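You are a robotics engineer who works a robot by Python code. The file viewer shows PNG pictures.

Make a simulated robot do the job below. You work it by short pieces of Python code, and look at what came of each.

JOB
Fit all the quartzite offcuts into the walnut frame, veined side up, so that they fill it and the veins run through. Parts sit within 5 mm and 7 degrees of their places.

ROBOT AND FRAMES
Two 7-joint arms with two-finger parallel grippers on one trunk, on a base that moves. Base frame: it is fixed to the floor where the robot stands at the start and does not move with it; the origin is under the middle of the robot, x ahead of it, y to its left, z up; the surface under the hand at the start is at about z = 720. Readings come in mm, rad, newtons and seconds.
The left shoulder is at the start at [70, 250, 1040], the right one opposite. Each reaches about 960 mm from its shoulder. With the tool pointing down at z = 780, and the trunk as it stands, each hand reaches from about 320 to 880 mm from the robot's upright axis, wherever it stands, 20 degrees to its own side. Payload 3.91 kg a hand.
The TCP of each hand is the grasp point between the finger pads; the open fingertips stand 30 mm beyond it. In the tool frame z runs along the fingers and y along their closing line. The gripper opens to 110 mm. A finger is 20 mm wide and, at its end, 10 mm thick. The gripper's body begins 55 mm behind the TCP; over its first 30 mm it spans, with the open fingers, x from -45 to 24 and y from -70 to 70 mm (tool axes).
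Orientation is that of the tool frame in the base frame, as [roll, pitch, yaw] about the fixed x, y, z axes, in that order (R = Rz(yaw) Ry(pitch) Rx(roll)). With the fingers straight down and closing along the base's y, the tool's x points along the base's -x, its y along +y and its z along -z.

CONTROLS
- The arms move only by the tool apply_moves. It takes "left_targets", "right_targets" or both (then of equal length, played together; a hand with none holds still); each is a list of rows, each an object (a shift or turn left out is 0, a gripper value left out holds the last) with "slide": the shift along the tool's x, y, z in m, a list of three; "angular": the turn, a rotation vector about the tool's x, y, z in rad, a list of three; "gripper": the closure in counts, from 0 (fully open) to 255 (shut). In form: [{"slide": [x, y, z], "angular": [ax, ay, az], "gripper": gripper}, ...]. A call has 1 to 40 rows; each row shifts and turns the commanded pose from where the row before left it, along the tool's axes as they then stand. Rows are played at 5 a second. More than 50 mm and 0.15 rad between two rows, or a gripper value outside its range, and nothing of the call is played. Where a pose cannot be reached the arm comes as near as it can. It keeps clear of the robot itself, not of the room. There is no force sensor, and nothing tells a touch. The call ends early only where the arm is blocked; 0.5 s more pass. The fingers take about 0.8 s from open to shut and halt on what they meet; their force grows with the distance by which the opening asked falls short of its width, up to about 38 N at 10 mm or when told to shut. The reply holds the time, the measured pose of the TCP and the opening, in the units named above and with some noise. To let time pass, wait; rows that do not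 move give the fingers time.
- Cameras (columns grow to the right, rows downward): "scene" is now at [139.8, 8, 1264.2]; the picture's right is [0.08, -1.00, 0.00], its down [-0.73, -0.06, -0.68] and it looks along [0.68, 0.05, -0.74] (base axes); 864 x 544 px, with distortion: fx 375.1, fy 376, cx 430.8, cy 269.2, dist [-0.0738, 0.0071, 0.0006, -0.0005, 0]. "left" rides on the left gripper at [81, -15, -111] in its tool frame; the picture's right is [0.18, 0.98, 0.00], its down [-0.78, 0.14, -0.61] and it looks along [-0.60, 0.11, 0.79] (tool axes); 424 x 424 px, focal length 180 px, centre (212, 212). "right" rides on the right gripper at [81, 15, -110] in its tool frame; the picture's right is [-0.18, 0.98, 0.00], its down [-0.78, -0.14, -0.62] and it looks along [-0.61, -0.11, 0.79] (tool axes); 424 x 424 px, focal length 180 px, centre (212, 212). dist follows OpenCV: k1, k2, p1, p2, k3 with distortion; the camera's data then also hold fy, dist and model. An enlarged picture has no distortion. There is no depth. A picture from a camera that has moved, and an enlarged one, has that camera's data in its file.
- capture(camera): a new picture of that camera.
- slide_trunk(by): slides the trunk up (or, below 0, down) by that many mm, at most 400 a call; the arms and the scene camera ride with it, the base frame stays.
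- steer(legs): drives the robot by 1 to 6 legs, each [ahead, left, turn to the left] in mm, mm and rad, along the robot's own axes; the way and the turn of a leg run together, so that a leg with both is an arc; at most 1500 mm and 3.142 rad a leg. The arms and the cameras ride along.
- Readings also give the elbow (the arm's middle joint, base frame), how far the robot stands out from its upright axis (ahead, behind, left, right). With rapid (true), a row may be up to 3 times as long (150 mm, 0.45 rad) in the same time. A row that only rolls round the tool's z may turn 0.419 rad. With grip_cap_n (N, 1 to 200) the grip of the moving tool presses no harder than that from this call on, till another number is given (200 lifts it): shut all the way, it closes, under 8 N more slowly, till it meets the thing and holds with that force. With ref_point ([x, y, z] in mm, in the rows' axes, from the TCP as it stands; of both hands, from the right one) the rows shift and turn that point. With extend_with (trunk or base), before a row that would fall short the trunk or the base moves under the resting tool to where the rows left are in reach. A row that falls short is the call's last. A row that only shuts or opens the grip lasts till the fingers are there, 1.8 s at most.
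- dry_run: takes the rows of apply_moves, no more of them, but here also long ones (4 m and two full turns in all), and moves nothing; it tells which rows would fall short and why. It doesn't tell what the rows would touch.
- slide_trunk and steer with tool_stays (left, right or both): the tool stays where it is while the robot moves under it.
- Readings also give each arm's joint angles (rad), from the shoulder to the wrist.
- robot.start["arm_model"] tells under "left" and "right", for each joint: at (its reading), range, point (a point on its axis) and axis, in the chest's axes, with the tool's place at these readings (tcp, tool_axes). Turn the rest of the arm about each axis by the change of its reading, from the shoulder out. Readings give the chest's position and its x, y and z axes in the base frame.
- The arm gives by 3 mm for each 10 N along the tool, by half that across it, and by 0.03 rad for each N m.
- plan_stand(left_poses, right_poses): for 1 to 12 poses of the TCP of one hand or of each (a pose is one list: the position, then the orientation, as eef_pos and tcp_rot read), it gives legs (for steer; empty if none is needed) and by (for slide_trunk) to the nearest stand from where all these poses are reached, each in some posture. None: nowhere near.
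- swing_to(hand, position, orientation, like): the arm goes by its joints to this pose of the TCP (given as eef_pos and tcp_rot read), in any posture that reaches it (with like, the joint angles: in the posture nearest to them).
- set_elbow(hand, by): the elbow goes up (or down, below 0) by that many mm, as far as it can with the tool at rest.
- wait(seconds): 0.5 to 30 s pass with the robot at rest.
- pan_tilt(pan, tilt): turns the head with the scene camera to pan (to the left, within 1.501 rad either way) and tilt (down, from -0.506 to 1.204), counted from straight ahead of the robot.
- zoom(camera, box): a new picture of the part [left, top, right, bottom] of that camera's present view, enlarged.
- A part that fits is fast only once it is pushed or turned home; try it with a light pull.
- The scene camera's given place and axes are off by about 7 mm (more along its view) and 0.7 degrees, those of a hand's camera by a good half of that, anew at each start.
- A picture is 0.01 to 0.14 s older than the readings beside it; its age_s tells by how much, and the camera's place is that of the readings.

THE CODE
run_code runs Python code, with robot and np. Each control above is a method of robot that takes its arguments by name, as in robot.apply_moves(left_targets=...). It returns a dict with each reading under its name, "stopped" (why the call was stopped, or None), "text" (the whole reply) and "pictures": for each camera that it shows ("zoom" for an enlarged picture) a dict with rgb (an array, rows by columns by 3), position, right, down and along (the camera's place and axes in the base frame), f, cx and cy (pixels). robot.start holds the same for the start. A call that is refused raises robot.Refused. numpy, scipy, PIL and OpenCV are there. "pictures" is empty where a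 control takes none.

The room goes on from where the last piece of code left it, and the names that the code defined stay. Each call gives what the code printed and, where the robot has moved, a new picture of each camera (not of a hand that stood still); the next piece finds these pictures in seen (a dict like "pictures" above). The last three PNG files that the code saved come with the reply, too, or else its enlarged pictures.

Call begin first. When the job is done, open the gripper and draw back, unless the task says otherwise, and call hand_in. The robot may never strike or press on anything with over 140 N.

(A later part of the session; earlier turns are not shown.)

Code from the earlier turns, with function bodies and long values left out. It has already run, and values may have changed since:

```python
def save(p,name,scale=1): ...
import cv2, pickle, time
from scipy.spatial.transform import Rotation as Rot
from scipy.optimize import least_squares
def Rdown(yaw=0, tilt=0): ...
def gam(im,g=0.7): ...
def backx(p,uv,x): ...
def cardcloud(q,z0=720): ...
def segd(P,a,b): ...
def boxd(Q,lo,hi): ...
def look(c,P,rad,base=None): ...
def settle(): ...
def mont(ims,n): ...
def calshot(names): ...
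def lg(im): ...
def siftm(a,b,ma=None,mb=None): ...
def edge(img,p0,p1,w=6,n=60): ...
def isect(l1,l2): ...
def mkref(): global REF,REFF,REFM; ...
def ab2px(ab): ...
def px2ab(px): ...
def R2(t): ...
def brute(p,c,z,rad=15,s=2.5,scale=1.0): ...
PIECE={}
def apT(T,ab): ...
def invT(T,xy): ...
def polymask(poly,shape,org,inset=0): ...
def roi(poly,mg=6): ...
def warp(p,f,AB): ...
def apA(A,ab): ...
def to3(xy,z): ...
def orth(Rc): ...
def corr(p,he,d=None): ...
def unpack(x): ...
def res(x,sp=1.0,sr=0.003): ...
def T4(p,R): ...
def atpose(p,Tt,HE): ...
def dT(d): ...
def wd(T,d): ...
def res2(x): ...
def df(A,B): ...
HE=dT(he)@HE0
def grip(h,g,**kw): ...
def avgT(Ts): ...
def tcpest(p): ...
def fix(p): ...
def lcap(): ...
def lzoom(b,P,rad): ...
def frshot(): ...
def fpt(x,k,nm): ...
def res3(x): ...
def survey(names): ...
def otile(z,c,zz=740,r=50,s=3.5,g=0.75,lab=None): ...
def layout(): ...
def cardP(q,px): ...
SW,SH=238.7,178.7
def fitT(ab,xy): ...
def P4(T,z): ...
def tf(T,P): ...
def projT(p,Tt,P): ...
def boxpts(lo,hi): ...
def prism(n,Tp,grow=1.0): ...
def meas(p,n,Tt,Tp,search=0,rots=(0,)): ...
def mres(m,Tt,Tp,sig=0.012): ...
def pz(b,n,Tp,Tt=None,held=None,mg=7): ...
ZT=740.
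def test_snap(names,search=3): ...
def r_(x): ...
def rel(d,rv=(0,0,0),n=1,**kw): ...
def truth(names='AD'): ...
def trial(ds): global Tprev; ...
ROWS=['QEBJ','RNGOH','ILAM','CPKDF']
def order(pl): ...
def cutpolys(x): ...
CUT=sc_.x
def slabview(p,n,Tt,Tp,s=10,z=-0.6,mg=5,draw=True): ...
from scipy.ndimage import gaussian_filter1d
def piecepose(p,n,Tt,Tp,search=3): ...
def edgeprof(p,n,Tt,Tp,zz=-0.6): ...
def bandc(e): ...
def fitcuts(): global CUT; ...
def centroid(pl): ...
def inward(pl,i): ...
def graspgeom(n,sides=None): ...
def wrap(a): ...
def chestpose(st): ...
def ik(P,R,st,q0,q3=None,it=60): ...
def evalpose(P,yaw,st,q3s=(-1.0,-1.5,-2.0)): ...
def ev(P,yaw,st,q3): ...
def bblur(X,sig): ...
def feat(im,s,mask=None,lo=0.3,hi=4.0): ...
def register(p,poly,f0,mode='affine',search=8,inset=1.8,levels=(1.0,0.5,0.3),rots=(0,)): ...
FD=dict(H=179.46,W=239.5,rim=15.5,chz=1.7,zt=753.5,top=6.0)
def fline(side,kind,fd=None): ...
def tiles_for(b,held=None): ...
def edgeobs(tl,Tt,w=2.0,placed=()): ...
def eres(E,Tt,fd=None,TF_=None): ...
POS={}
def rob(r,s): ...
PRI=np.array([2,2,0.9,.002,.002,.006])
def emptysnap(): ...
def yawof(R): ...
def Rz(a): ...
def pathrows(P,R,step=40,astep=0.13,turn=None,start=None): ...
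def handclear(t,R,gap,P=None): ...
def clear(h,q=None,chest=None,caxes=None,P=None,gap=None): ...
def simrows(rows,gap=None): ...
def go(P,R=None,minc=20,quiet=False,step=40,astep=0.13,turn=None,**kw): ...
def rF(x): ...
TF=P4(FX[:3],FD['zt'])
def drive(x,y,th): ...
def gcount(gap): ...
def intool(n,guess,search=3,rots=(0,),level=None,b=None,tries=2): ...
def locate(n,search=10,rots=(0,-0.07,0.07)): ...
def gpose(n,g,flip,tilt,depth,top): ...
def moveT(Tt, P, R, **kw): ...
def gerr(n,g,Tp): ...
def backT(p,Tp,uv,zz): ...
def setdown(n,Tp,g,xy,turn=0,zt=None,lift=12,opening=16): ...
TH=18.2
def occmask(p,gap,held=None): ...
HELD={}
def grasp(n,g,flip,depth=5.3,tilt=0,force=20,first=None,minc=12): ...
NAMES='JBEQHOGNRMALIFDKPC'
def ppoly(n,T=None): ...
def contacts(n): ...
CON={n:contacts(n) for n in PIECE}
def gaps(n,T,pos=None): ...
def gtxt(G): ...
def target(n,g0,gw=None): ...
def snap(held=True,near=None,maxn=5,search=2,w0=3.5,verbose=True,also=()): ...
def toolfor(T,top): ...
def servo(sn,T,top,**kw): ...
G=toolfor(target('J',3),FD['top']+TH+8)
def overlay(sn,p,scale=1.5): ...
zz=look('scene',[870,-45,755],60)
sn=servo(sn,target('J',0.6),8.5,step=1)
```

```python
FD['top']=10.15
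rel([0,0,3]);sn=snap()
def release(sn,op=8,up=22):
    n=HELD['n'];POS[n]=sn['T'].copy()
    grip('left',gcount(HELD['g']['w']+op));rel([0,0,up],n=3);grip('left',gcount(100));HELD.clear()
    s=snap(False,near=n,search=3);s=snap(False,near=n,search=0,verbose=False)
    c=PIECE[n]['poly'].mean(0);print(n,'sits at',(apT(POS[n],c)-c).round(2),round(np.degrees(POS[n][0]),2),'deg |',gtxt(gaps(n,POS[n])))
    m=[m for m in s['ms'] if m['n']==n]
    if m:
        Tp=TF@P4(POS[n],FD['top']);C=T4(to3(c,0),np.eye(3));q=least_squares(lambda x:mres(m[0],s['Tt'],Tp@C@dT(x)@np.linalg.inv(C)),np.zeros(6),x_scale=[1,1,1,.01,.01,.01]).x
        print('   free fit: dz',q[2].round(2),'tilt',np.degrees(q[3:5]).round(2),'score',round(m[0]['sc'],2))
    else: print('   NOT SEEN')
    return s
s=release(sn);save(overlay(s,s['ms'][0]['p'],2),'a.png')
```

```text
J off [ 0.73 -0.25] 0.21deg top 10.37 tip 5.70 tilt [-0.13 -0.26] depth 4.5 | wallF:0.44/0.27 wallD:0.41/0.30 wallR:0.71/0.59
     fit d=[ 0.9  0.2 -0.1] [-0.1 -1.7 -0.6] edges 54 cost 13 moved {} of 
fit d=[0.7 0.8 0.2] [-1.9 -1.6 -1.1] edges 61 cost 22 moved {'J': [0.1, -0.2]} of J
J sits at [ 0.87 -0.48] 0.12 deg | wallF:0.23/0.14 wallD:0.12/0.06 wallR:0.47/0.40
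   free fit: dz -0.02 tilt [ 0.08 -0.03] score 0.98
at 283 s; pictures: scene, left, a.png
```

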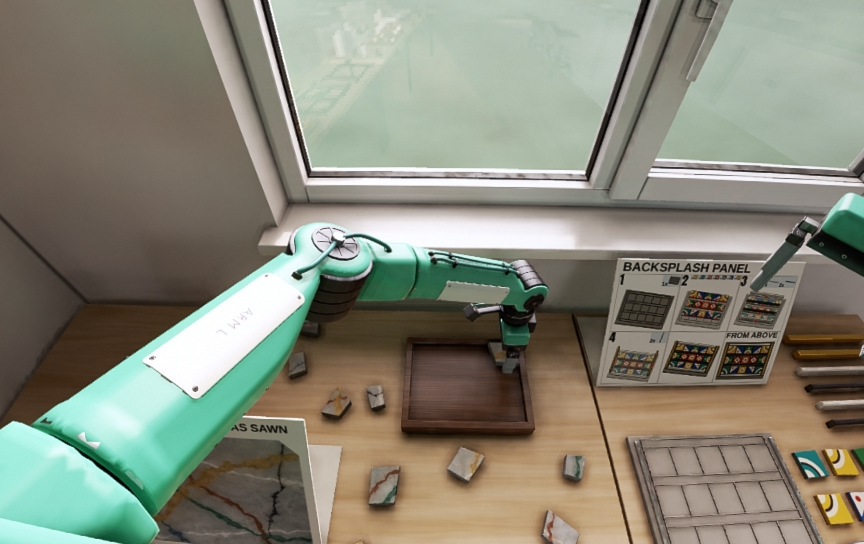

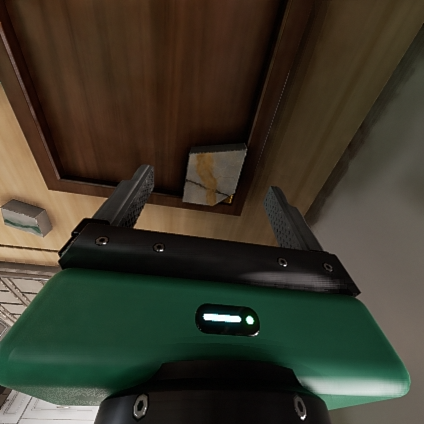

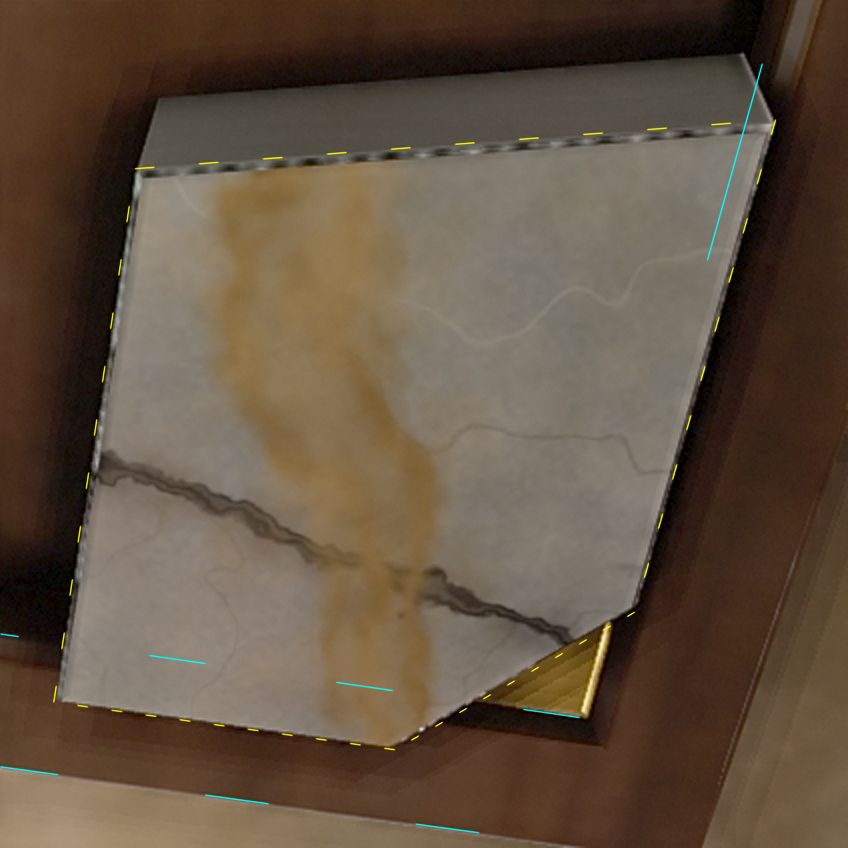

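```python
def servo(sn,T,top,step=3,gain=1.0,**kw):
    n=HELD['n'];G=toolfor(T,top);Tt=sn['Tt'];c=tf(HELD['Tp'],to3(PIECE[n]['poly'].mean(0),-TH/2))
    e=np.degrees(Rot.from_matrix(G[:3,:3]@Tt[:3,:3].T).as_rotvec());e=np.where(np.abs(e)>[.4,.4,.28],e-np.sign(e)*[.1,.1,.18],0)
    R=Rot.from_rotvec(np.radians(e)).as_matrix()@Tt[:3,:3];d=tf(G,c)-tf(Tt,c);d=np.where(np.abs(d)<2,d*gain,d)
    moveT(Tt,tf(Tt,c)+d-R@c,R,step=step,**kw);return snap()
def hover(n,g=None,flip=0,tilt=0,via=None,zc=860,op=24,minc=15):
    g=g or graspgeom(n);P,R=gpose(n,g,flip,tilt,-22,ZT)
    grip('left',gcount(g['w']+op))
    for v in (via or []): go(v[:3],Rdown(v[3]) if len(v)>3 else R,minc=minc,quiet=True)
    go([P[0],P[1],zc],R,minc=minc,quiet=True);go(P,R,minc=minc);return g
def cgaps(G): return np.concatenate([v for m,i,v,nn in G if m not in('wallN','wallL')])
def fgaps(G): return np.concatenate([v for m,i,v,nn in G if m in('wallN','wallL')] or [[9.]])
def tohover(via=None,off=2.5):
    n=HELD['n'];G=toolfor(target(n,off),FD['top']+TH+5)
    for v in (via or []): go(v[:3],Rdown(v[3]) if len(v)>3 else None,step=30,quiet=True)
    go(G[:3,3]+[0,0,25],G[:3,:3],step=30);settle();Tt=lcap()['Tt'];moveT(Tt,G[:3,3],G[:3,:3],step=9)
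    return snap()
def insert(sn,g0=0.4,off=2.5):
    n=HELD['n']
    for k in range(3):
        if cgaps(sn['G']).min()>1.4 and np.abs(sn['tilt']).max()<0.8: break
        sn=servo(sn,target(n,off),FD['top']+TH+4,gain=0.8)
    else: raise RuntimeError('not lined up')
    dep=sn['top']-sn['tip'];d0=dep
    final=FD['top']+0.9 if n in ROWS[0] else FD['top']+1.6+dep
    wall=any(m in('wallN','wallL') for m,i,v,nn in sn['G']);h=TH+2.5 if wall else final+0.7
    sn=servo(sn,target(n,off-0.3),h,gain=0.6)
    if sn['top']>h+2.2 or abs(sn['top']-sn['tip']-d0)>1.2: raise RuntimeError('did not go down freely')
    for stage in ([h,final] if wall else [final]):
        for k in range(7):
            cg=cgaps(sn['G']);Tg=target(n,g0);c=PIECE[n]['poly'].mean(0);err=apT(Tg,c)-apT(sn['T'],c)
            if cg.min()>-0.25 and err.max()<0.33 and -err[1]<0.33 and np.abs(err).max()<0.6 and abs(Tg[0]-sn['T'][0])<0.008 and -1.0<sn['top']-stage<1.0: break
            if wall and stage==final and sn['top']>TH and fgaps(sn['G']).min()<-0.3: raise RuntimeError('no room at the wall')
            sn=servo(sn,target(n,g0+(0.35 if np.abs(err).max()>1.3 else 0)),stage,step=1.5 if abs(sn['top']-stage)<2 else 2.5,gain=0.85)
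        else: print('   not converged');return sn,False
    return sn,True
rel([0,0,30])
g=hover('B',via=[[760,20,880,-1.1]]);z=grasp('B',g,0,depth=5.8);save(gam(z['rgb']),'a.png',1.2)
```

```text
at [632.5  61.8 795. ] yaw -0.69 {'upper': 153, 'fore': 109, 'wrist': 197, 'hand': 176} q [ 1.3  0.  -2.2  1.8  1.1 -1.   1.4]
B score 0.98 at [639.4  60.6 740.6] moved [ 6.  -1.3]
B score 0.98 at [638.7  60.9 738.9] moved [-0.7  0.3]
   centre [0.2 0.8] depth 5.1 turn -0.2 tilt [0.16 0.2 ]
B score 0.98 at [639.4  61.2 739.9] moved [0.7 0.3]
   centre [-0.1 -0. ] depth 6.2 turn -0.2 tilt [0.16 0.25]
shut 47.2 of 47.2 0.96 centre [0.1 0.1] depth 6.1 turn 0.1 tilt [-0.06  0.33]
lifted 0.96 centre [-0.   0.1] depth 6.0 turn 0.1 tilt [-0.01  0.38]
at 296 s; pictures: scene, left, a.png
```

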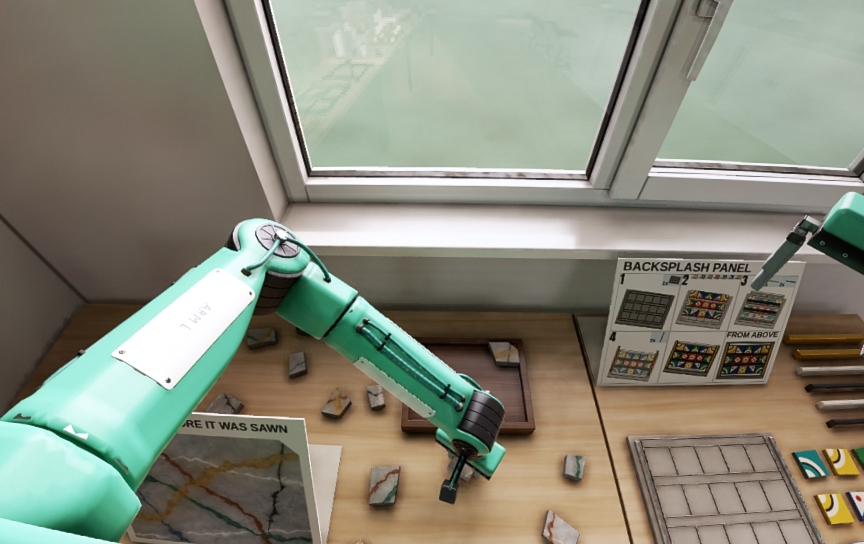

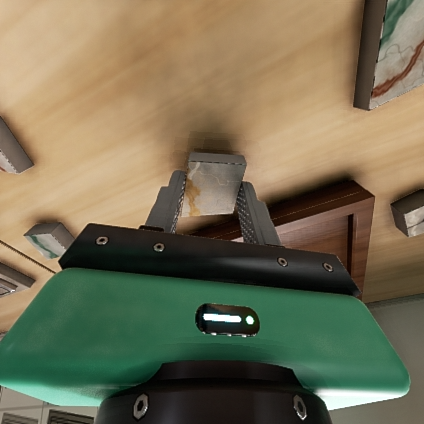

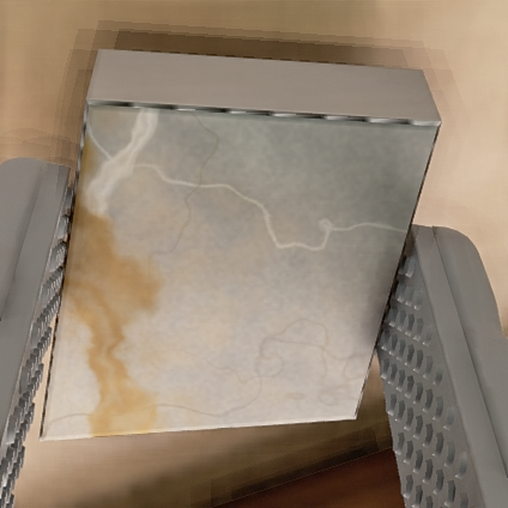

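```python
rel([0,0,60],n=3)
sn=tohover();sn,ok=insert(sn);print(ok)
save(overlay(sn,sn['zh'],2),'a.png')
```

```text
at [868.3  15.3 835.2] yaw -1.65 {'upper': 182, 'fore': 68, 'wrist': 61, 'hand': 41} q [ 1.4 -0.  -2.1  1.2  1.6 -1.  -0.3]
B off [ 0.92 -0.11] 0.16deg top 33.83 tip 27.58 tilt [-0.39  0.14] depth 5.9 | wallF:0.19/0.05 J:0.81/0.77
     fit d=[ 0.1 -0.   0.2] [ 0.3 -0.8 -0.5] edges 45 cost 15 moved {} of 
B off [-1.34  2.29] 0.14deg top 32.70 tip 26.55 tilt [-0.44  0.27] depth 5.8 | wallF:2.44/2.32 J:3.67/3.68
     fit d=[1.  0.8 0.3] [ 0.2 -0.9 -1.1] edges 44 cost 15 moved {} of J
B off [-2.94  2.31] 0.14deg top 11.03 tip 4.89 tilt [-0.14  0.1 ] depth 5.8 | wallF:4.03/3.92 J:4.08/4.09
     fit d=[ 0.2 -0.   0.4] [ 0.5 -0.3  0.3] edges 30 cost 10 moved {} of 
B off [ 0.89 -0.58] 0.11deg top 10.96 tip 4.80 tilt [-0.12  0.13] depth 5.9 | wallF:0.20/0.10 J:0.34/0.38
     fit d=[ 1.1 -0.1  1. ] [ 0.4 -0.1  0.1] edges 28 cost 8 moved {} of 
True
at 307 s; pictures: scene, left, a.png
```

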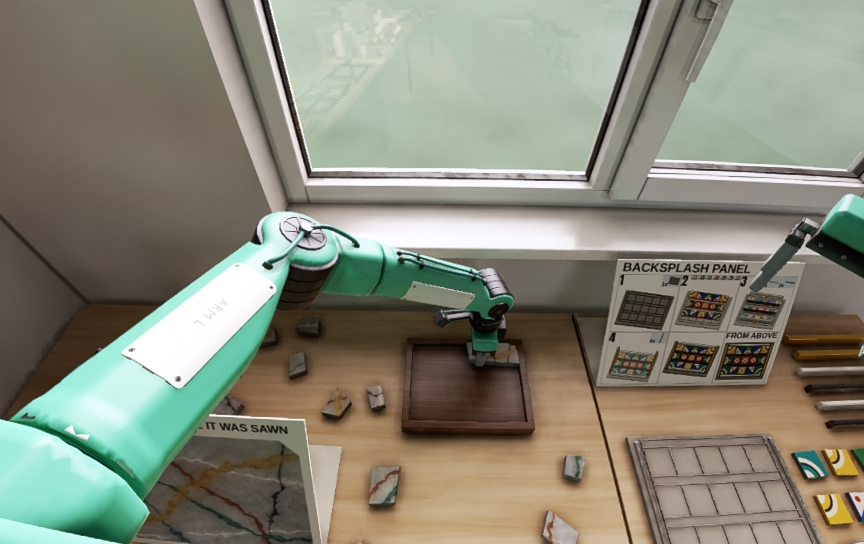

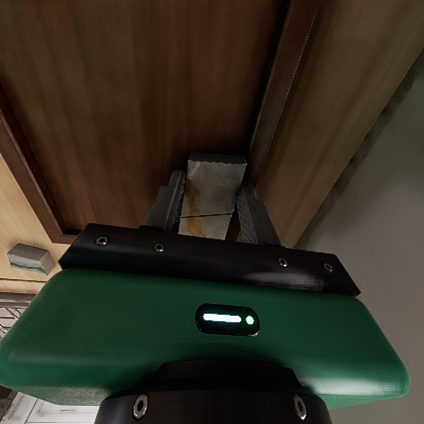

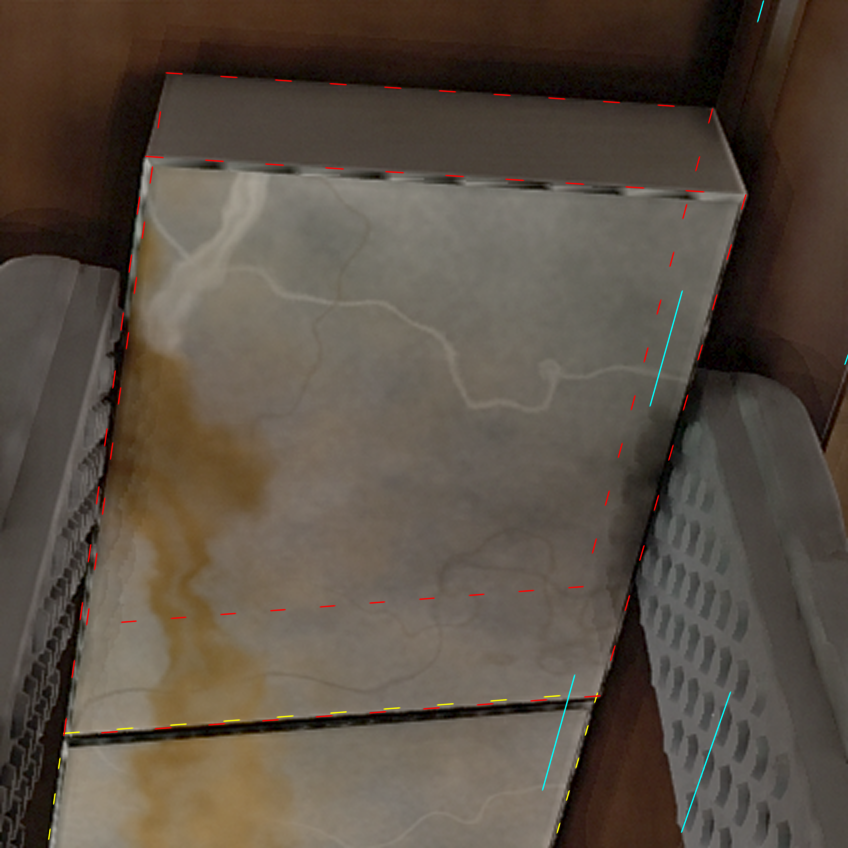

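```python
import inspect
s=release(sn)
def mosaic(s,sc=4,z=None,draw=False):
    z=FD['top'] if z is None else z
    u,v=np.meshgrid(np.arange(int(290*sc)),np.arange(int(230*sc)));P=tf(TF,to3(np.stack([115-v/sc,145-u/sc],-1),z));out=np.zeros(u.shape+(3,),np.uint8)
    for p in [s['b']]+s['tl']+[m['p'] for m in s['ms']][::-1]:
        m=projT(p,s['Tt'],P).astype(np.float32);ok=(m.min(-1)>2)&(m.max(-1)<421);im=cv2.remap(p['rgb'],m[...,0],m[...,1],cv2.INTER_CUBIC)
        if out.any() and ok.any(): im=np.clip(im*(out[ok].mean(0)/im[ok].mean(0).clip(1)),0,255).astype(np.uint8)
        out[ok]=im[ok]
    return gam(out,0.65)
save(mosaic(s),'a.png')
```

```text
fit d=[0.7 0.8 0.3] [-1.  -1.5 -1.2] edges 52 cost 35 moved {'B': [-0.7, 1.7]} of BJ
B sits at [0.12 1.14] 0.01 deg | wallF:0.92/0.91 J:2.16/2.34
   free fit: dz -0.15 tilt [0.03 0.01] score 0.96
at 310 s; pictures: scene, left, a.png
```

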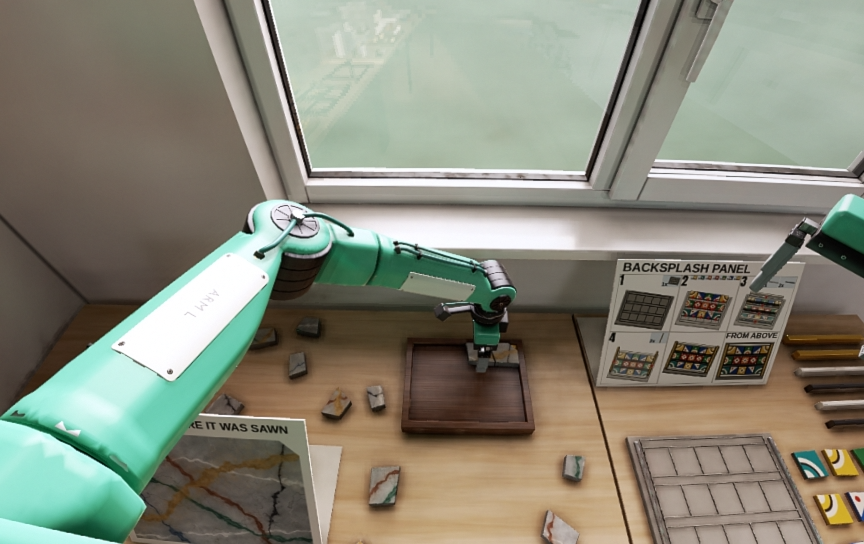

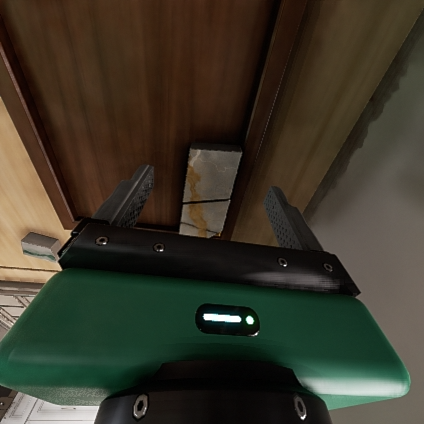

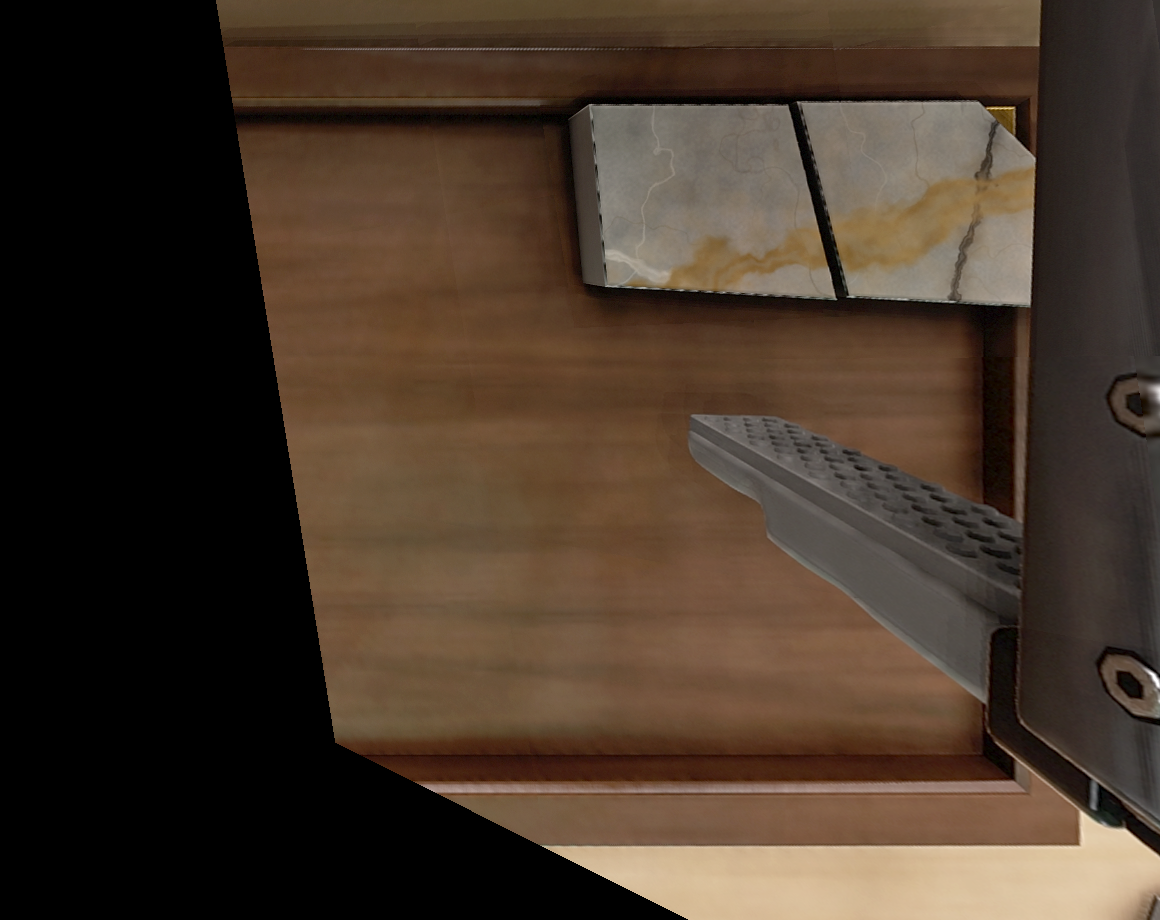

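```python
go([760,100,1080],Rdown(-1.6))
drive(170,60,-0.25)
g=hover('E',via=[[600,-60,1000,-2.0]]);z=grasp('E',g,0,depth=5.8);save(gam(z['rgb']),'a.png',1.2)
```

```text
at [ 759.8  103.2 1080. ] yaw -1.6 {'upper': 281, 'fore': 240, 'wrist': 231, 'hand': 176} q [ 1.9  0.3 -2.   2.   1.7 -1.2  0.1]
base [171.2, 68.0, -0.255] tcp [627.3, -44.8, 1081.8] {'upper': 318, 'fore': 339, 'wrist': 361, 'hand': 294}
at [508.4 -95.  790.7] yaw -2.32 {'upper': 191, 'fore': 203, 'wrist': 372, 'hand': 303} q [ 1.4 -0.  -2.2  1.7  1.2 -1.  -0.1]
E score 0.98 at [511.5 -97.1 739.6] moved [4.5 0.4]
E score 0.98 at [512.3 -96.1 739.6] moved [0.8 1. ]
   centre [ 0.2 -0.9] depth 4.2 turn 0.0 tilt [ 0.18 -0.03]
E score 0.99 at [511.9 -96.4 739.7] moved [-0.3 -0.3]
   centre [ 0.1 -0.6] depth 5.3 turn 0.0 tilt [ 0.23 -0.05]
E score 0.99 at [511.7 -96.3 740.1] moved [-0.3  0.1]
   centre [-0.4 -1.1] depth 6.1 turn 0.0 tilt [0.55 0.3 ]
shut 43.8 of 43.8 0.98 centre [-0.4  0.1] depth 6.2 turn 0.1 tilt [0.92 0.03]
lifted 0.98 centre [-0.5  0.2] depth 6.2 turn 0.1 tilt [0.91 0.07]
at 328 s; pictures: scene, right, left, a.png
```

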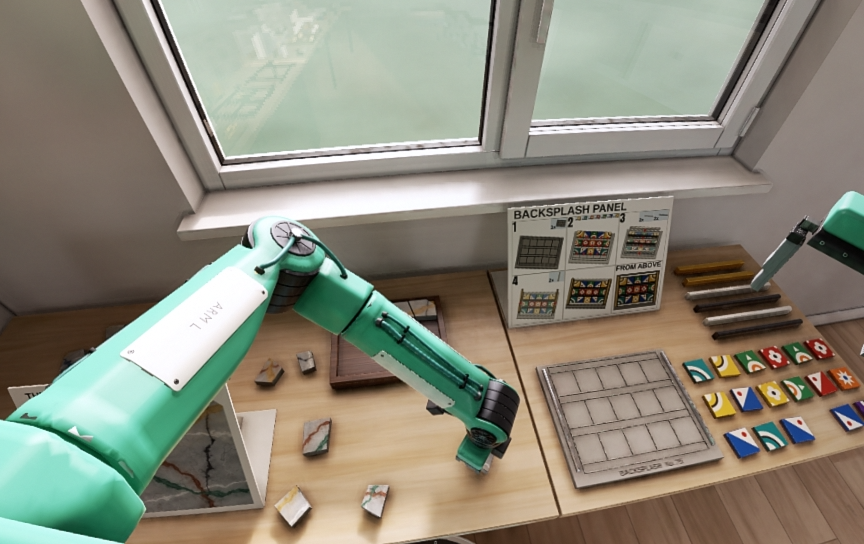

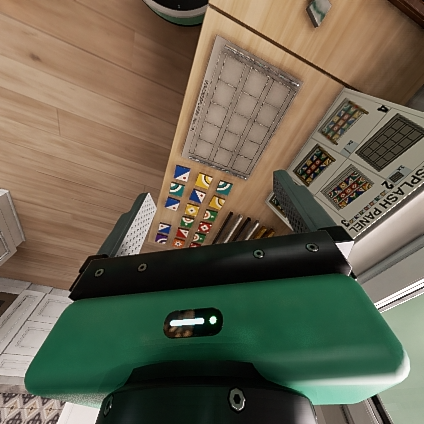

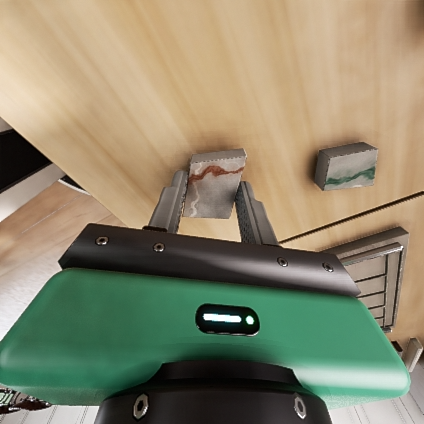

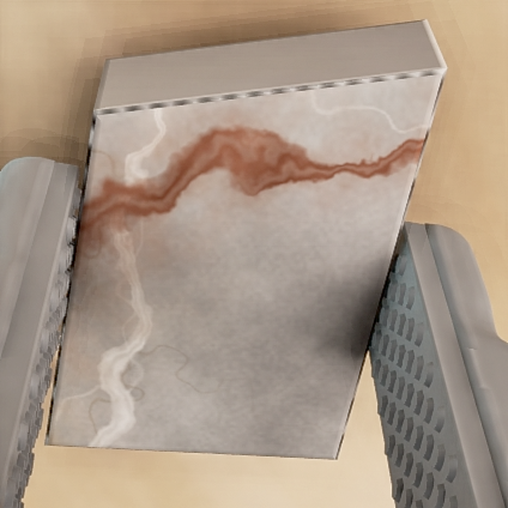

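```python
def target(n,g0,poss=None):
    poss=poss or [POS]
    c=PIECE[n]['poly'].mean(0);mk=lambda x:np.array([x[0],*(c+x[1:]-R2(x[0])@c)])
    def r(x):
        out=[x[0]*40];Gs=[gaps(n,mk(x),p) for p in poss]
        for k,(m,i,v,nn) in enumerate(Gs[0]):
            if m in('wallN','wallL'): continue
            v=np.max([G[k][2] for G in Gs],0);out+=list(np.where(v<g0,(v-g0)*3,(v-g0)*0.3))
        return out
    return mk(least_squares(r,np.zeros(3),x_scale=[.01,1,1]).x)
def mkideal(g0):
    I={}
    for n in NAMES: I[n]=target(n,g0,[I])
    return I
IDEAL=mkideal(0.4)
for n in NAMES:
    c=PIECE[n]['poly'].mean(0);print(n,(apT(IDEAL[n],c)-c).round(2),[f'{m}:{v.min():.1f}' for m,i,v,nn in gaps(n,IDEAL[n],IDEAL) if m in('wallN','wallL')],end='; ')
print()
def ptarget(n,g0): return target(n,g0,[POS,{m:IDEAL[m] for m in POS}])
src=open(__file__).read() if False else None
def snap(held=True,near=None,maxn=5,search=2,w0=3.5,verbose=True,also=()):
    settle();b=lcap();Tt=b['Tt'];hull=None;out={}
    if held:
        Tp,sc,z=intool(HELD['n'],HELD['Tp'],2,b=b,tries=1)
        if Tp is None: Tp,sc,z=intool(HELD['n'],HELD['Tp'],8,(0,.1,-.1),b=b)
        if Tp is None: raise RuntimeError('held piece not seen')
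        HELD['Tp']=Tp;hull=prism(HELD['n'],Tp,1.5);out['zh']=z;near=near or HELD['n']
    tl=tiles_for(b,hull)
    x=np.zeros(6);E=[e for e in edgeobs(tl,Tt,w0,POS) if e[1]=='O']
    x=least_squares(lambda x:np.concatenate([rob(eres(E,wd(b['Tt'],x)),0.3),x/PRI]),x,x_scale=PRI).x;Tt=wd(b['Tt'],x)
    ms=[];c0=PIECE[near]['poly'].mean(0) if near else np.zeros(2);occ=occmask(b,b['gap'],hull)
    for n in sorted(POS,key=lambda n:np.linalg.norm(PIECE[n]['poly'].mean(0)-c0)-1000*(n in also)):
        if len(ms)>=maxn: break
        Tp=TF@P4(POS[n],FD['top']);pl=PIECE[n]['poly'];pe=np.vstack([pl,(pl+np.roll(pl,1,0))/2]);c=pl.mean(0);uv=projT(b,Tt,tf(Tp,to3(np.vstack([c+(pe-c)*f for f in(0.3,0.55,0.7,0.85)]),0))).astype(int)
        vis=np.mean([0<=u<424 and 0<=v<424 and not occ[v,u] for u,v in uv])
        if vis<0.22: continue
        z=pz(b,n,Tp,Tt,hull);m=meas(z,n,Tt,Tp,search+1 if search else 0)
        if m is None or m['sc']<0.6: m=meas(z,n,Tt,Tp,6,(0,.05,-.05))
        if m is not None and m['sc']>0.6 and np.abs(np.linalg.svd(m['A'][:,:2])[1]-1).max()<0.025: ms.append(m)
    E=edgeobs(tl,Tt,1.0,POS)
    def mkp(n,d):
        c=PIECE[n]['poly'].mean(0);T=POS[n];th=T[0]+d[0];return np.array([th,*(apT(T,c)+d[1:]-R2(th)@c)])
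    def r(x,s=1):
        T=wd(b['Tt'],x[:6]);o=[rob(eres(E,T),0.15)*0.5,x[:6]/PRI]
        for i,m in enumerate(ms): d=x[6+3*i:9+3*i];o+=[rob(mres(m,T,TF@P4(mkp(m['n'],d),FD['top']),0.02),s)*s,rob(d/[0.003,.15,.15],1)]
        return np.concatenate(o)
    xs=np.concatenate([PRI]+[[.01,1,1]]*len(ms));x=np.concatenate([x,np.zeros(3*len(ms))])
    s=least_squares(r,least_squares(r,x,x_scale=xs,args=(100,),max_nfev=12).x,x_scale=xs);Tt=wd(b['Tt'],s.x[:6]);mv={}
    for i,m in enumerate(ms):
        d=s.x[6+3*i:9+3*i];POS[m['n']]=mkp(m['n'],d);mv[m['n']]=np.round([d[1],d[2]],1).tolist()
    out.update(Tt=Tt,b=b,tl=tl,E=E,ms=ms,x=s.x[:6])
    txt=f"[d={s.x[:3].round(1)} e{len(E)} c{2*s.cost:.0f} {''.join(mv)} { {k:v for k,v in mv.items() if max(map(abs,v))>0.15} }]"
    if held:
        n=HELD['n'];W=np.linalg.inv(TF)@Tt@HELD['Tp'];c=PIECE[n]['poly'].mean(0);th=np.arctan2(W[1,0],W[0,0]);cm=tf(W,to3(c,-TH/2))
        T=np.array([th,*(cm[:2]-R2(th)@c)]);out.update(T=T,W=W,top=tf(W,to3(c,0))[2],tilt=np.degrees(W[:2,2]),G=gaps(n,T))
        out['tip']=tf(np.linalg.inv(TF)@Tt,boxpts([-10,-b['gap']/2-8,30],[10,b['gap']/2+8,30]))[:,2].min()
        txt=f"{n} {(cm[:2]-c).round(2)} {np.degrees(th):.2f}deg top {out['top']:.1f} tip {out['tip']:.1f} tilt {out['tilt'].round(1)} dep {30-tf(HELD['Tp'],to3(HELD['g']['c'],0))[2]:.1f} | {gtxt(out['G'])} "+txt
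    if verbose: print(txt)
    return out
def servo(sn,T,top,step=3,gain=1.0,**kw):
    n=HELD['n'];G=toolfor(T,top);Tt=sn['Tt'];c=tf(HELD['Tp'],to3(PIECE[n]['poly'].mean(0),-TH/2))
    e=np.degrees(Rot.from_matrix(G[:3,:3]@Tt[:3,:3].T).as_rotvec());e=np.where(np.abs(e)>[.4,.4,.28],e-np.sign(e)*[.1,.1,.18],0)
    R=Rot.from_rotvec(np.radians(e)).as_matrix()@Tt[:3,:3];d=tf(G,c)-tf(Tt,c);d=np.where(np.abs(d)<2,d*gain,d)
    moveT(Tt,tf(Tt,c)+d-R@c,R,step=step,**kw);s=snap()
    s['lag']=sn.get('lag',0)+d-(tf(s['Tt'],c)-tf(Tt,c));return s
def insert(sn,g0=0.4,off=2.5):
    n=HELD['n']
    for k in range(3):
        if cgaps(sn['G']).min()>1.4 and np.abs(sn['tilt']).max()<0.8: break
        sn=servo(sn,target(n,off),FD['top']+TH+4,gain=0.8)
    else: raise RuntimeError('not lined up')
    dep=sn['top']-sn['tip'];d0=dep
    final=FD['top']+0.9 if n in ROWS[0] else FD['top']+1.6+dep
    wall=any(m in('wallN','wallL') for m,i,v,nn in sn['G']);h=TH+2.5 if wall else final+0.7
    sn=servo(sn,target(n,off-0.3),h,gain=0.6);sn['lag']=sn['lag']*0.3
    if sn['top']>h+2.2 or abs(sn['top']-sn['tip']-d0)>1.2: raise RuntimeError('did not go down freely')
    for stage in ([h,final] if wall else [final]):
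        for k in range(7):
            cg=cgaps(sn['G']);Tg=ptarget(n,g0);c=PIECE[n]['poly'].mean(0);err=apT(Tg,c)-apT(sn['T'],c)
            if max(err[0],-err[1])<0.35 and np.abs(err).max()<0.7 and abs(Tg[0]-sn['T'][0])<0.008 and -1.0<sn['top']-stage<1.0: break
            if np.abs(sn['lag']).max()>2.0: print('   blocked, lag',sn['lag']);return sn,False
            if wall and stage==final and sn['top']>TH and fgaps(sn['G']).min()<-0.3: raise RuntimeError('no room at the wall')
            sn=servo(sn,ptarget(n,g0+(0.3 if np.abs(err).max()>1.3 else 0)),stage,step=1.5 if abs(sn['top']-stage)<2 else 2.5,gain=0.85)
        else: print('   not converged');return sn,False
    print('   lag',sn['lag'].round(1));return sn,True
rel([0,0,70],n=3)
sn=tohover(via=[[680,0,870,-1.8]]);sn,ok=insert(sn);print(ok)
save(overlay(sn,sn['zh'],2),'a.png')
```

```text
J [ 0.51 -0.42] []; B [ 0.63 -0.46] []; E [ 0.63 -0.54] []; Q [ 0.63 -0.61] ['wallL:1.6']; H [ 0.58 -0.54] []; O [ 0.58 -0.61] []; G [ 0.69 -0.65] []; N [ 0.69 -0.73] []; R [ 0.69 -0.8 ] ['wallL:1.7']; M [ 0.65 -0.54] []; A [ 0.66 -0.6 ] []; L [ 0.76 -0.66] []; I [ 0.77 -0.74] ['wallL:1.7']; F [ 0.72 -0.54] ['wallN:1.8']; D [ 0.72 -0.61] ['wallN:1.7']; K [ 0.74 -0.69] ['wallN:1.8']; P [ 0.83 -0.74] ['wallN:1.9']; C [ 0.83 -0.81] ['wallN:1.9', 'wallL:1.8']; 
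at [873.2  74.2 834.4] yaw -1.64 {'upper': 166, 'fore': 67, 'wrist': 62, 'hand': 40} q [ 1.4  0.4 -2.   1.2  1.6 -1.  -0.6]
E [-0.43  3.13] 0.59deg top 33.2 tip 26.7 tilt [-0.5 -0.2] dep 6.1 | wallF:1.82/1.17 B:3.27/2.81 [d=[ 0.1 -0.  -0.2] e54 c25 B {'B': [0.1, -0.6]}]
E [-1.68  2.19] 0.03deg top 32.6 tip 26.4 tilt [ 0.2 -0.2] dep 6.0 | wallF:2.73/2.70 B:2.24/2.27 [d=[-0.2  0.  -0. ] e55 c23 B {}]
E [0.23 1.62] 0.05deg top 11.8 tip 5.4 tilt [ 0.3 -0.3] dep 6.0 | wallF:0.84/0.77 B:1.51/1.53 [d=[ 0.6 -1.2 -0.5] e38 c16 B {}]
E [ 0.03 -0.11] 0.09deg top 11.0 tip 4.6 tilt [ 0.3 -0.3] dep 6.1 | wallF:1.06/0.96 B:-0.22/-0.16 [d=[0.2 0.8 0.8] e37 c15 B {}]
E [ 0.08 -0.06] 0.12deg top 11.0 tip 4.6 tilt [ 0.3 -0.4] dep 6.1 | wallF:1.02/0.89 B:-0.18/-0.11 [d=[0.3 0.7 0.8] e36 c16 B {}]
E [ 0.03 -0.6 ] 0.10deg top 10.5 tip 4.0 tilt [ 0.3 -0.3] dep 6.1 | wallF:1.07/0.96 B:-0.67/-0.55 [d=[ 0.4 -0.2  0.5] e35 c16 B {}]
E [ 1.08 -0.56] 0.08deg top 11.1 tip 4.6 tilt [ 0.3 -0.3] dep 6.1 | wallF:-0.00/-0.09 B:-0.69/-0.53 [d=[ 0.7 -0.1  0. ] e34 c16 B {}]
   lag [0.4 0.2 0.7]
True
at 343 s; pictures: scene, left, a.png
```

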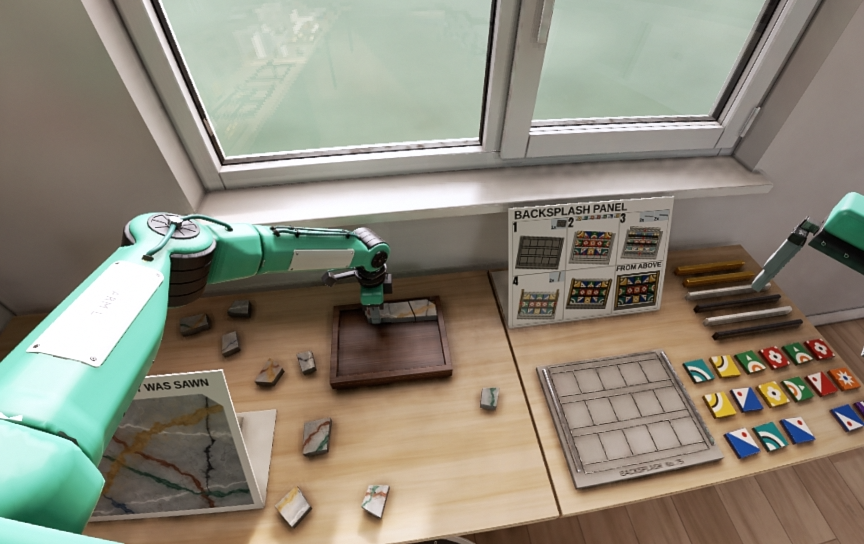

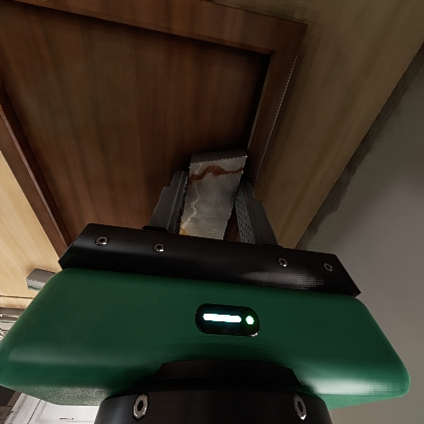

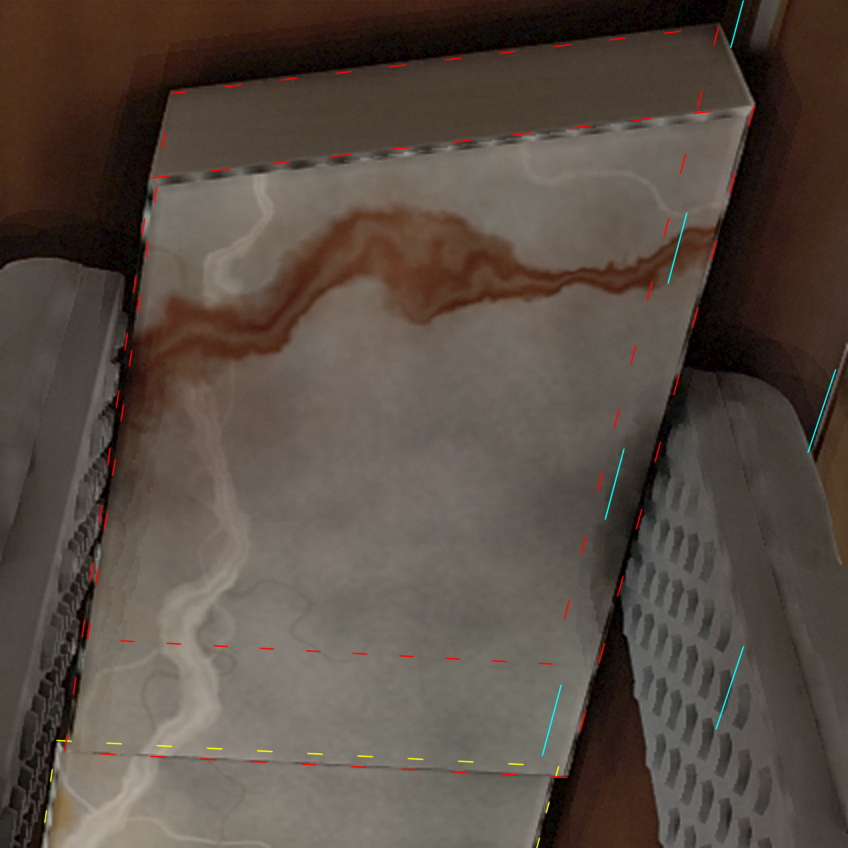

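```python
print(grip('left',255,grip_cap_n=4));sn2=snap()
print(grip('left',255,grip_cap_n=1));sn2=snap()
print(grip('left',gcount(HELD['g']['w']+6)));sn2=snap()
s=release(sn2);save(mosaic(s),'a.png')
```

```text
44.4
E [ 1.1  -0.49] 0.08deg top 11.6 tip 5.1 tilt [ 0.4 -0.1] dep 6.1 | wallF:-0.02/-0.11 B:-0.54/-0.39 [d=[ 0.2 -0.4 -0. ] e35 c16 B {}]
44.4
E [ 1.2  -0.18] 0.08deg top 10.8 tip 4.1 tilt [ 0.6 -0.3] dep 6.2 | wallF:-0.12/-0.21 B:-0.16/-0.01 [d=[ 0.7 -0.3  0.1] e34 c15 B {}]
48.3
E [ 1.1  -0.31] 0.01deg top 9.1 tip 4.5 tilt [0.2 0.7] dep 4.2 | wallF:-0.06/-0.07 B:-0.27/-0.06 [d=[ 0.4  0.2 -0.5] e35 c17 B {}]
[d=[ 1.1 -0.4  0.1] e60 c37 EB {'E': [-0.1, 0.4], 'B': [-0.1, -0.3]}]
E sits at [0.96 0.07] 0.16 deg | wallF:0.17/-0.01 B:0.57/0.59
   free fit: dz -0.42 tilt [-0.4  -0.01] score 0.99
at 351 s; pictures: scene, left, a.png
```

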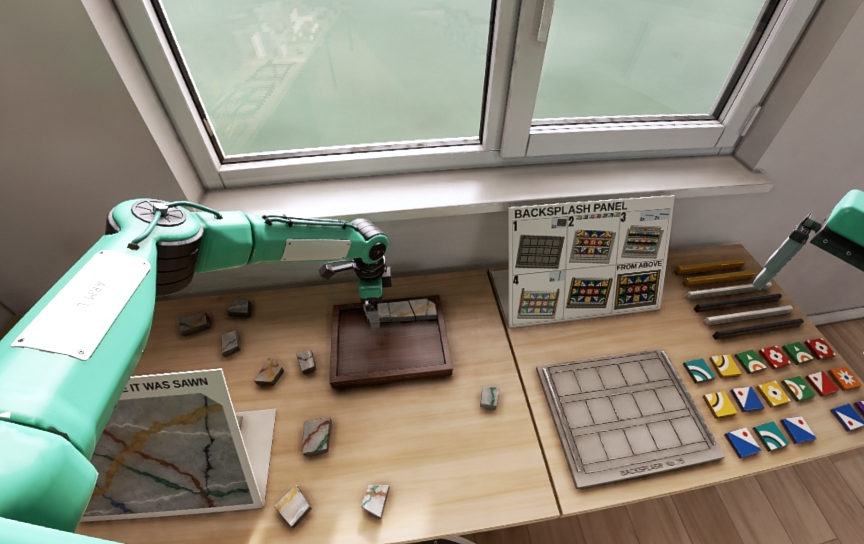

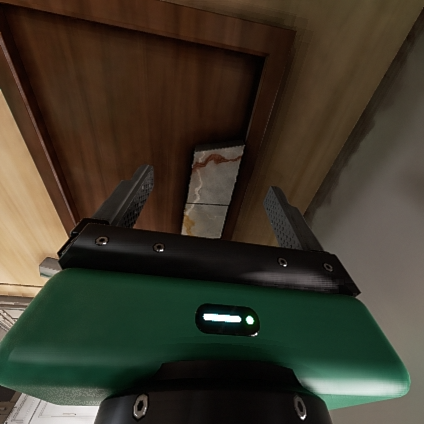

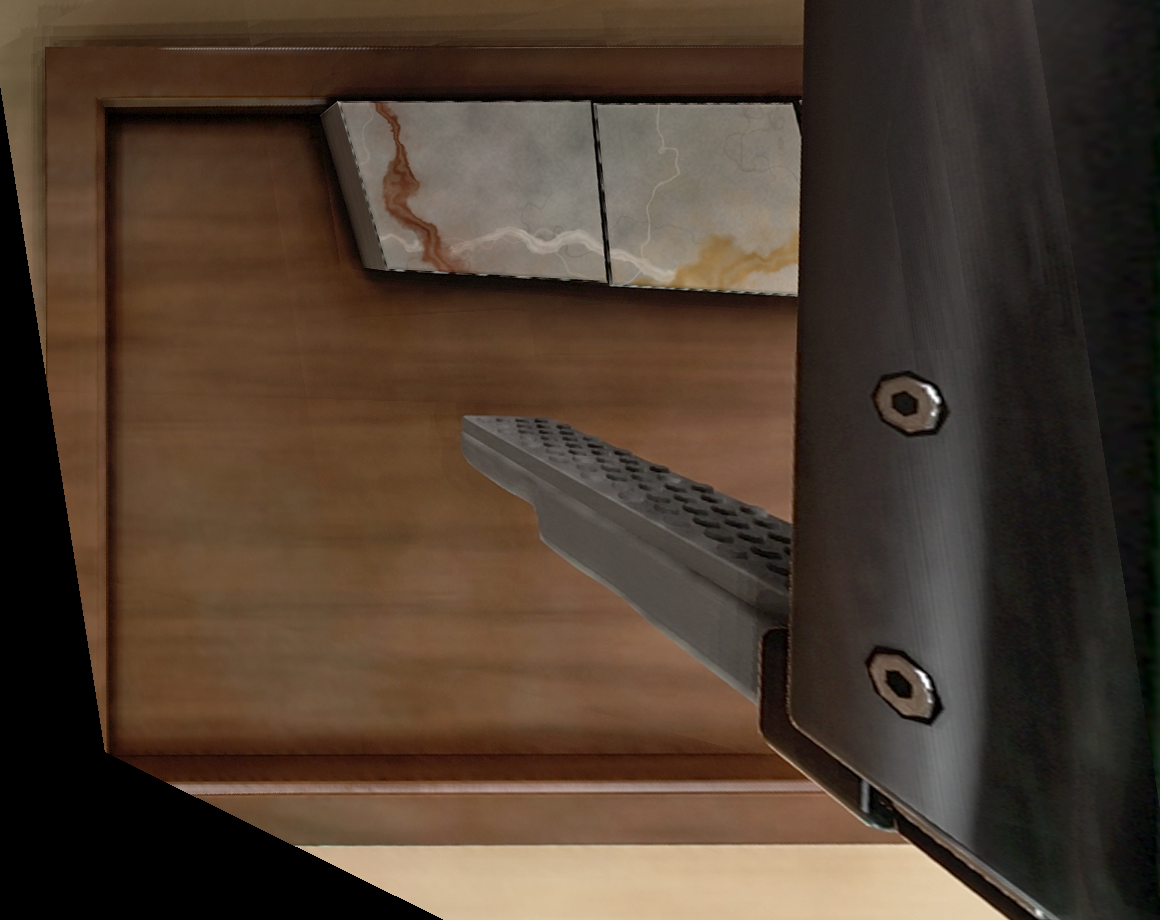

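```python
_edge_src=None
def edgeobs(tl,Tt,w=2.0,placed=()):
    out=[];cp=tf(np.linalg.inv(TF),(Tt@HE)[:3,3]);o=np.arange(-w-1,w+1.01,0.1)
    for z in tl:
        z['occ2']=z['occ'].copy()
        for n in placed: cv2.fillConvexPoly(z['occ2'],cv2.convexHull(np.clip(projT(z,Tt,prism(n,TF@P4(POS[n],FD['top']),0.5)[[*range(len(PIECE[n]['poly']))]]),-2e4,2e4).astype(np.int32)),1)
        if 'lg' not in z: z['lg']=np.log(z['rgb'].astype(np.float32)+6)
    for side in range(4):
        for kind in 'OI':
            nn,d,h,L,zz=fline(side,kind);tn=(cp[:2]@nn-h)/cp[2]
            if tn>(-0.01 if kind=='O' else 0.6): continue
            for s in np.arange(-L+8,L-7,8.):
                if kind=='I' and (nn*h+d*s)@[1,-1]>180: continue
                if kind=='I' and any(cv2.pointPolygonTest(PIECE[n]['poly'].astype(np.float32),tuple((nn*h+d*s).tolist()),True)>-15 for n in placed): continue
                P=tf(TF,to3(nn*(h+o[None,:,None])+d*(s+np.linspace(-3.5,3.5,15))[:,None,None],zz))
                for z in tl:
                    uv=projT(z,Tt,P).astype(np.float32)
                    if uv.min()<1 or uv.max()>422 or cv2.remap(z['occ2'],uv[...,0],uv[...,1],cv2.INTER_NEAREST).any(): continue
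                    v=cv2.remap(z['lg'],uv[...,0],uv[...,1],cv2.INTER_CUBIC).mean(0);v=np.exp(v)/np.exp(v).mean()
                    g=gaussian_filter1d(v[:,1] if kind=='O' else v[:,0],2.0,order=1);g[np.abs(o)>w]=0;k=g.argmax()
                    if g[k]<0.015 or g[k-1]==0 or g[k+1]==0: break
                    off=o[k]+0.1*0.5*(g[k-1]-g[k+1])/(g[k-1]-2*g[k]+g[k+1])
                    u=projT(z,Tt,tf(TF,to3(nn*(h+off)+d*s,zz)))
                    out.append((side,kind,[(u[0]-z['cx'])/z['f'],(u[1]-z['cy'])/z['f'],1],s,off));break
    return out
def release(sn,op=7,up=22):
    n=HELD['n'];POS[n]=sn['T'].copy()
    grip('left',255,grip_cap_n=4);grip('left',255,grip_cap_n=1)
    grip('left',gcount(HELD['g']['w']+op));rel([0,0,up],n=3);grip('left',gcount(100),grip_cap_n=20);HELD.clear()
    s=snap(False,near=n,search=3)
    c=PIECE[n]['poly'].mean(0);print(n,'sits at',(apT(POS[n],c)-c).round(2),round(np.degrees(POS[n][0]),2),'deg |',gtxt(gaps(n,POS[n])))
    m=[m for m in s['ms'] if m['n']==n]
    if m:
        Tp=TF@P4(POS[n],FD['top']);C=T4(to3(c,0),np.eye(3));q=least_squares(lambda x:mres(m[0],s['Tt'],Tp@C@dT(x)@np.linalg.inv(C)),np.zeros(6),x_scale=[1,1,1,.01,.01,.01]).x
        print('   free fit: dz',q[2].round(2),'tilt',np.degrees(q[3:5]).round(2),'score',round(m[0]['sc'],2))
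    else: print('   NOT SEEN')
    return s
def offs():
    print(' '.join(f"{n}({(apT(POS[n],PIECE[n]['poly'].mean(0))-PIECE[n]['poly'].mean(0))[0]:.1f},{(apT(POS[n],PIECE[n]['poly'].mean(0))-PIECE[n]['poly'].mean(0))[1]:.1f},{np.degrees(POS[n][0]):.1f})" for n in POS))
go([810,10,870],Rdown(-1.6));s=snap(False,maxn=8);offs()
r=eres(s['E'],s['Tt']);print({f'{sd}{k}':np.round(np.median([v for v,e in zip(r,s['E']) if e[:2]==(sd,k)]),2).item() for sd,k in sorted({e[:2] for e in s['E']})})
go([700,30,1080],Rdown(-1.3));drive(290,155,-0.05)
gq=graspgeom('Q',(1,3));print(gq,wrap(gq['ang']+PIECE['Q']['T'][0]))
```

```text
at [809.8   9.4 871.3] yaw -1.6 {'upper': 194, 'fore': 136, 'wrist': 128, 'hand': 99} q [ 1.5  0.4 -2.   1.4  1.6 -1.  -0.3]
[d=[-0.3 -0.5 -1.1] e92 c49 EBJ {'E': [-0.8, 0.6], 'B': [-0.9, 0.7], 'J': [-0.6, 0.0]}]
J(0.3,-0.5,0.3) B(-0.5,0.6,0.1) E(0.2,0.7,0.1)
{'0I': 0.2, '0O': 0.13, '1I': 0.04, '1O': 0.02, '2I': -0.04, '2O': 0.08}
at [ 703.6   31.3 1076.3] yaw -1.3 {'upper': 304, 'fore': 298, 'wrist': 291, 'hand': 225} q [ 1.8  0.5 -1.9  1.9  1.7 -1.3  0.3]
base [284.7, 152.3, -0.046] tcp [816.1, 229.0, 1077.6] {'upper': 295, 'fore': 191, 'wrist': 182, 'hand': 133}
{'c': array([70.5804, 88.0533]), 'ang': np.float64(-3.003576345268606), 'w': np.float64(62.73526843602288), 'wedge': np.float64(15.81550394156067), 's': np.float64(-2.5)} -1.1765661063674995
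at 357 s; pictures: scene, right, left, 1048_zoom.png, 1049_zoom.png, 1050_zoom.png
```

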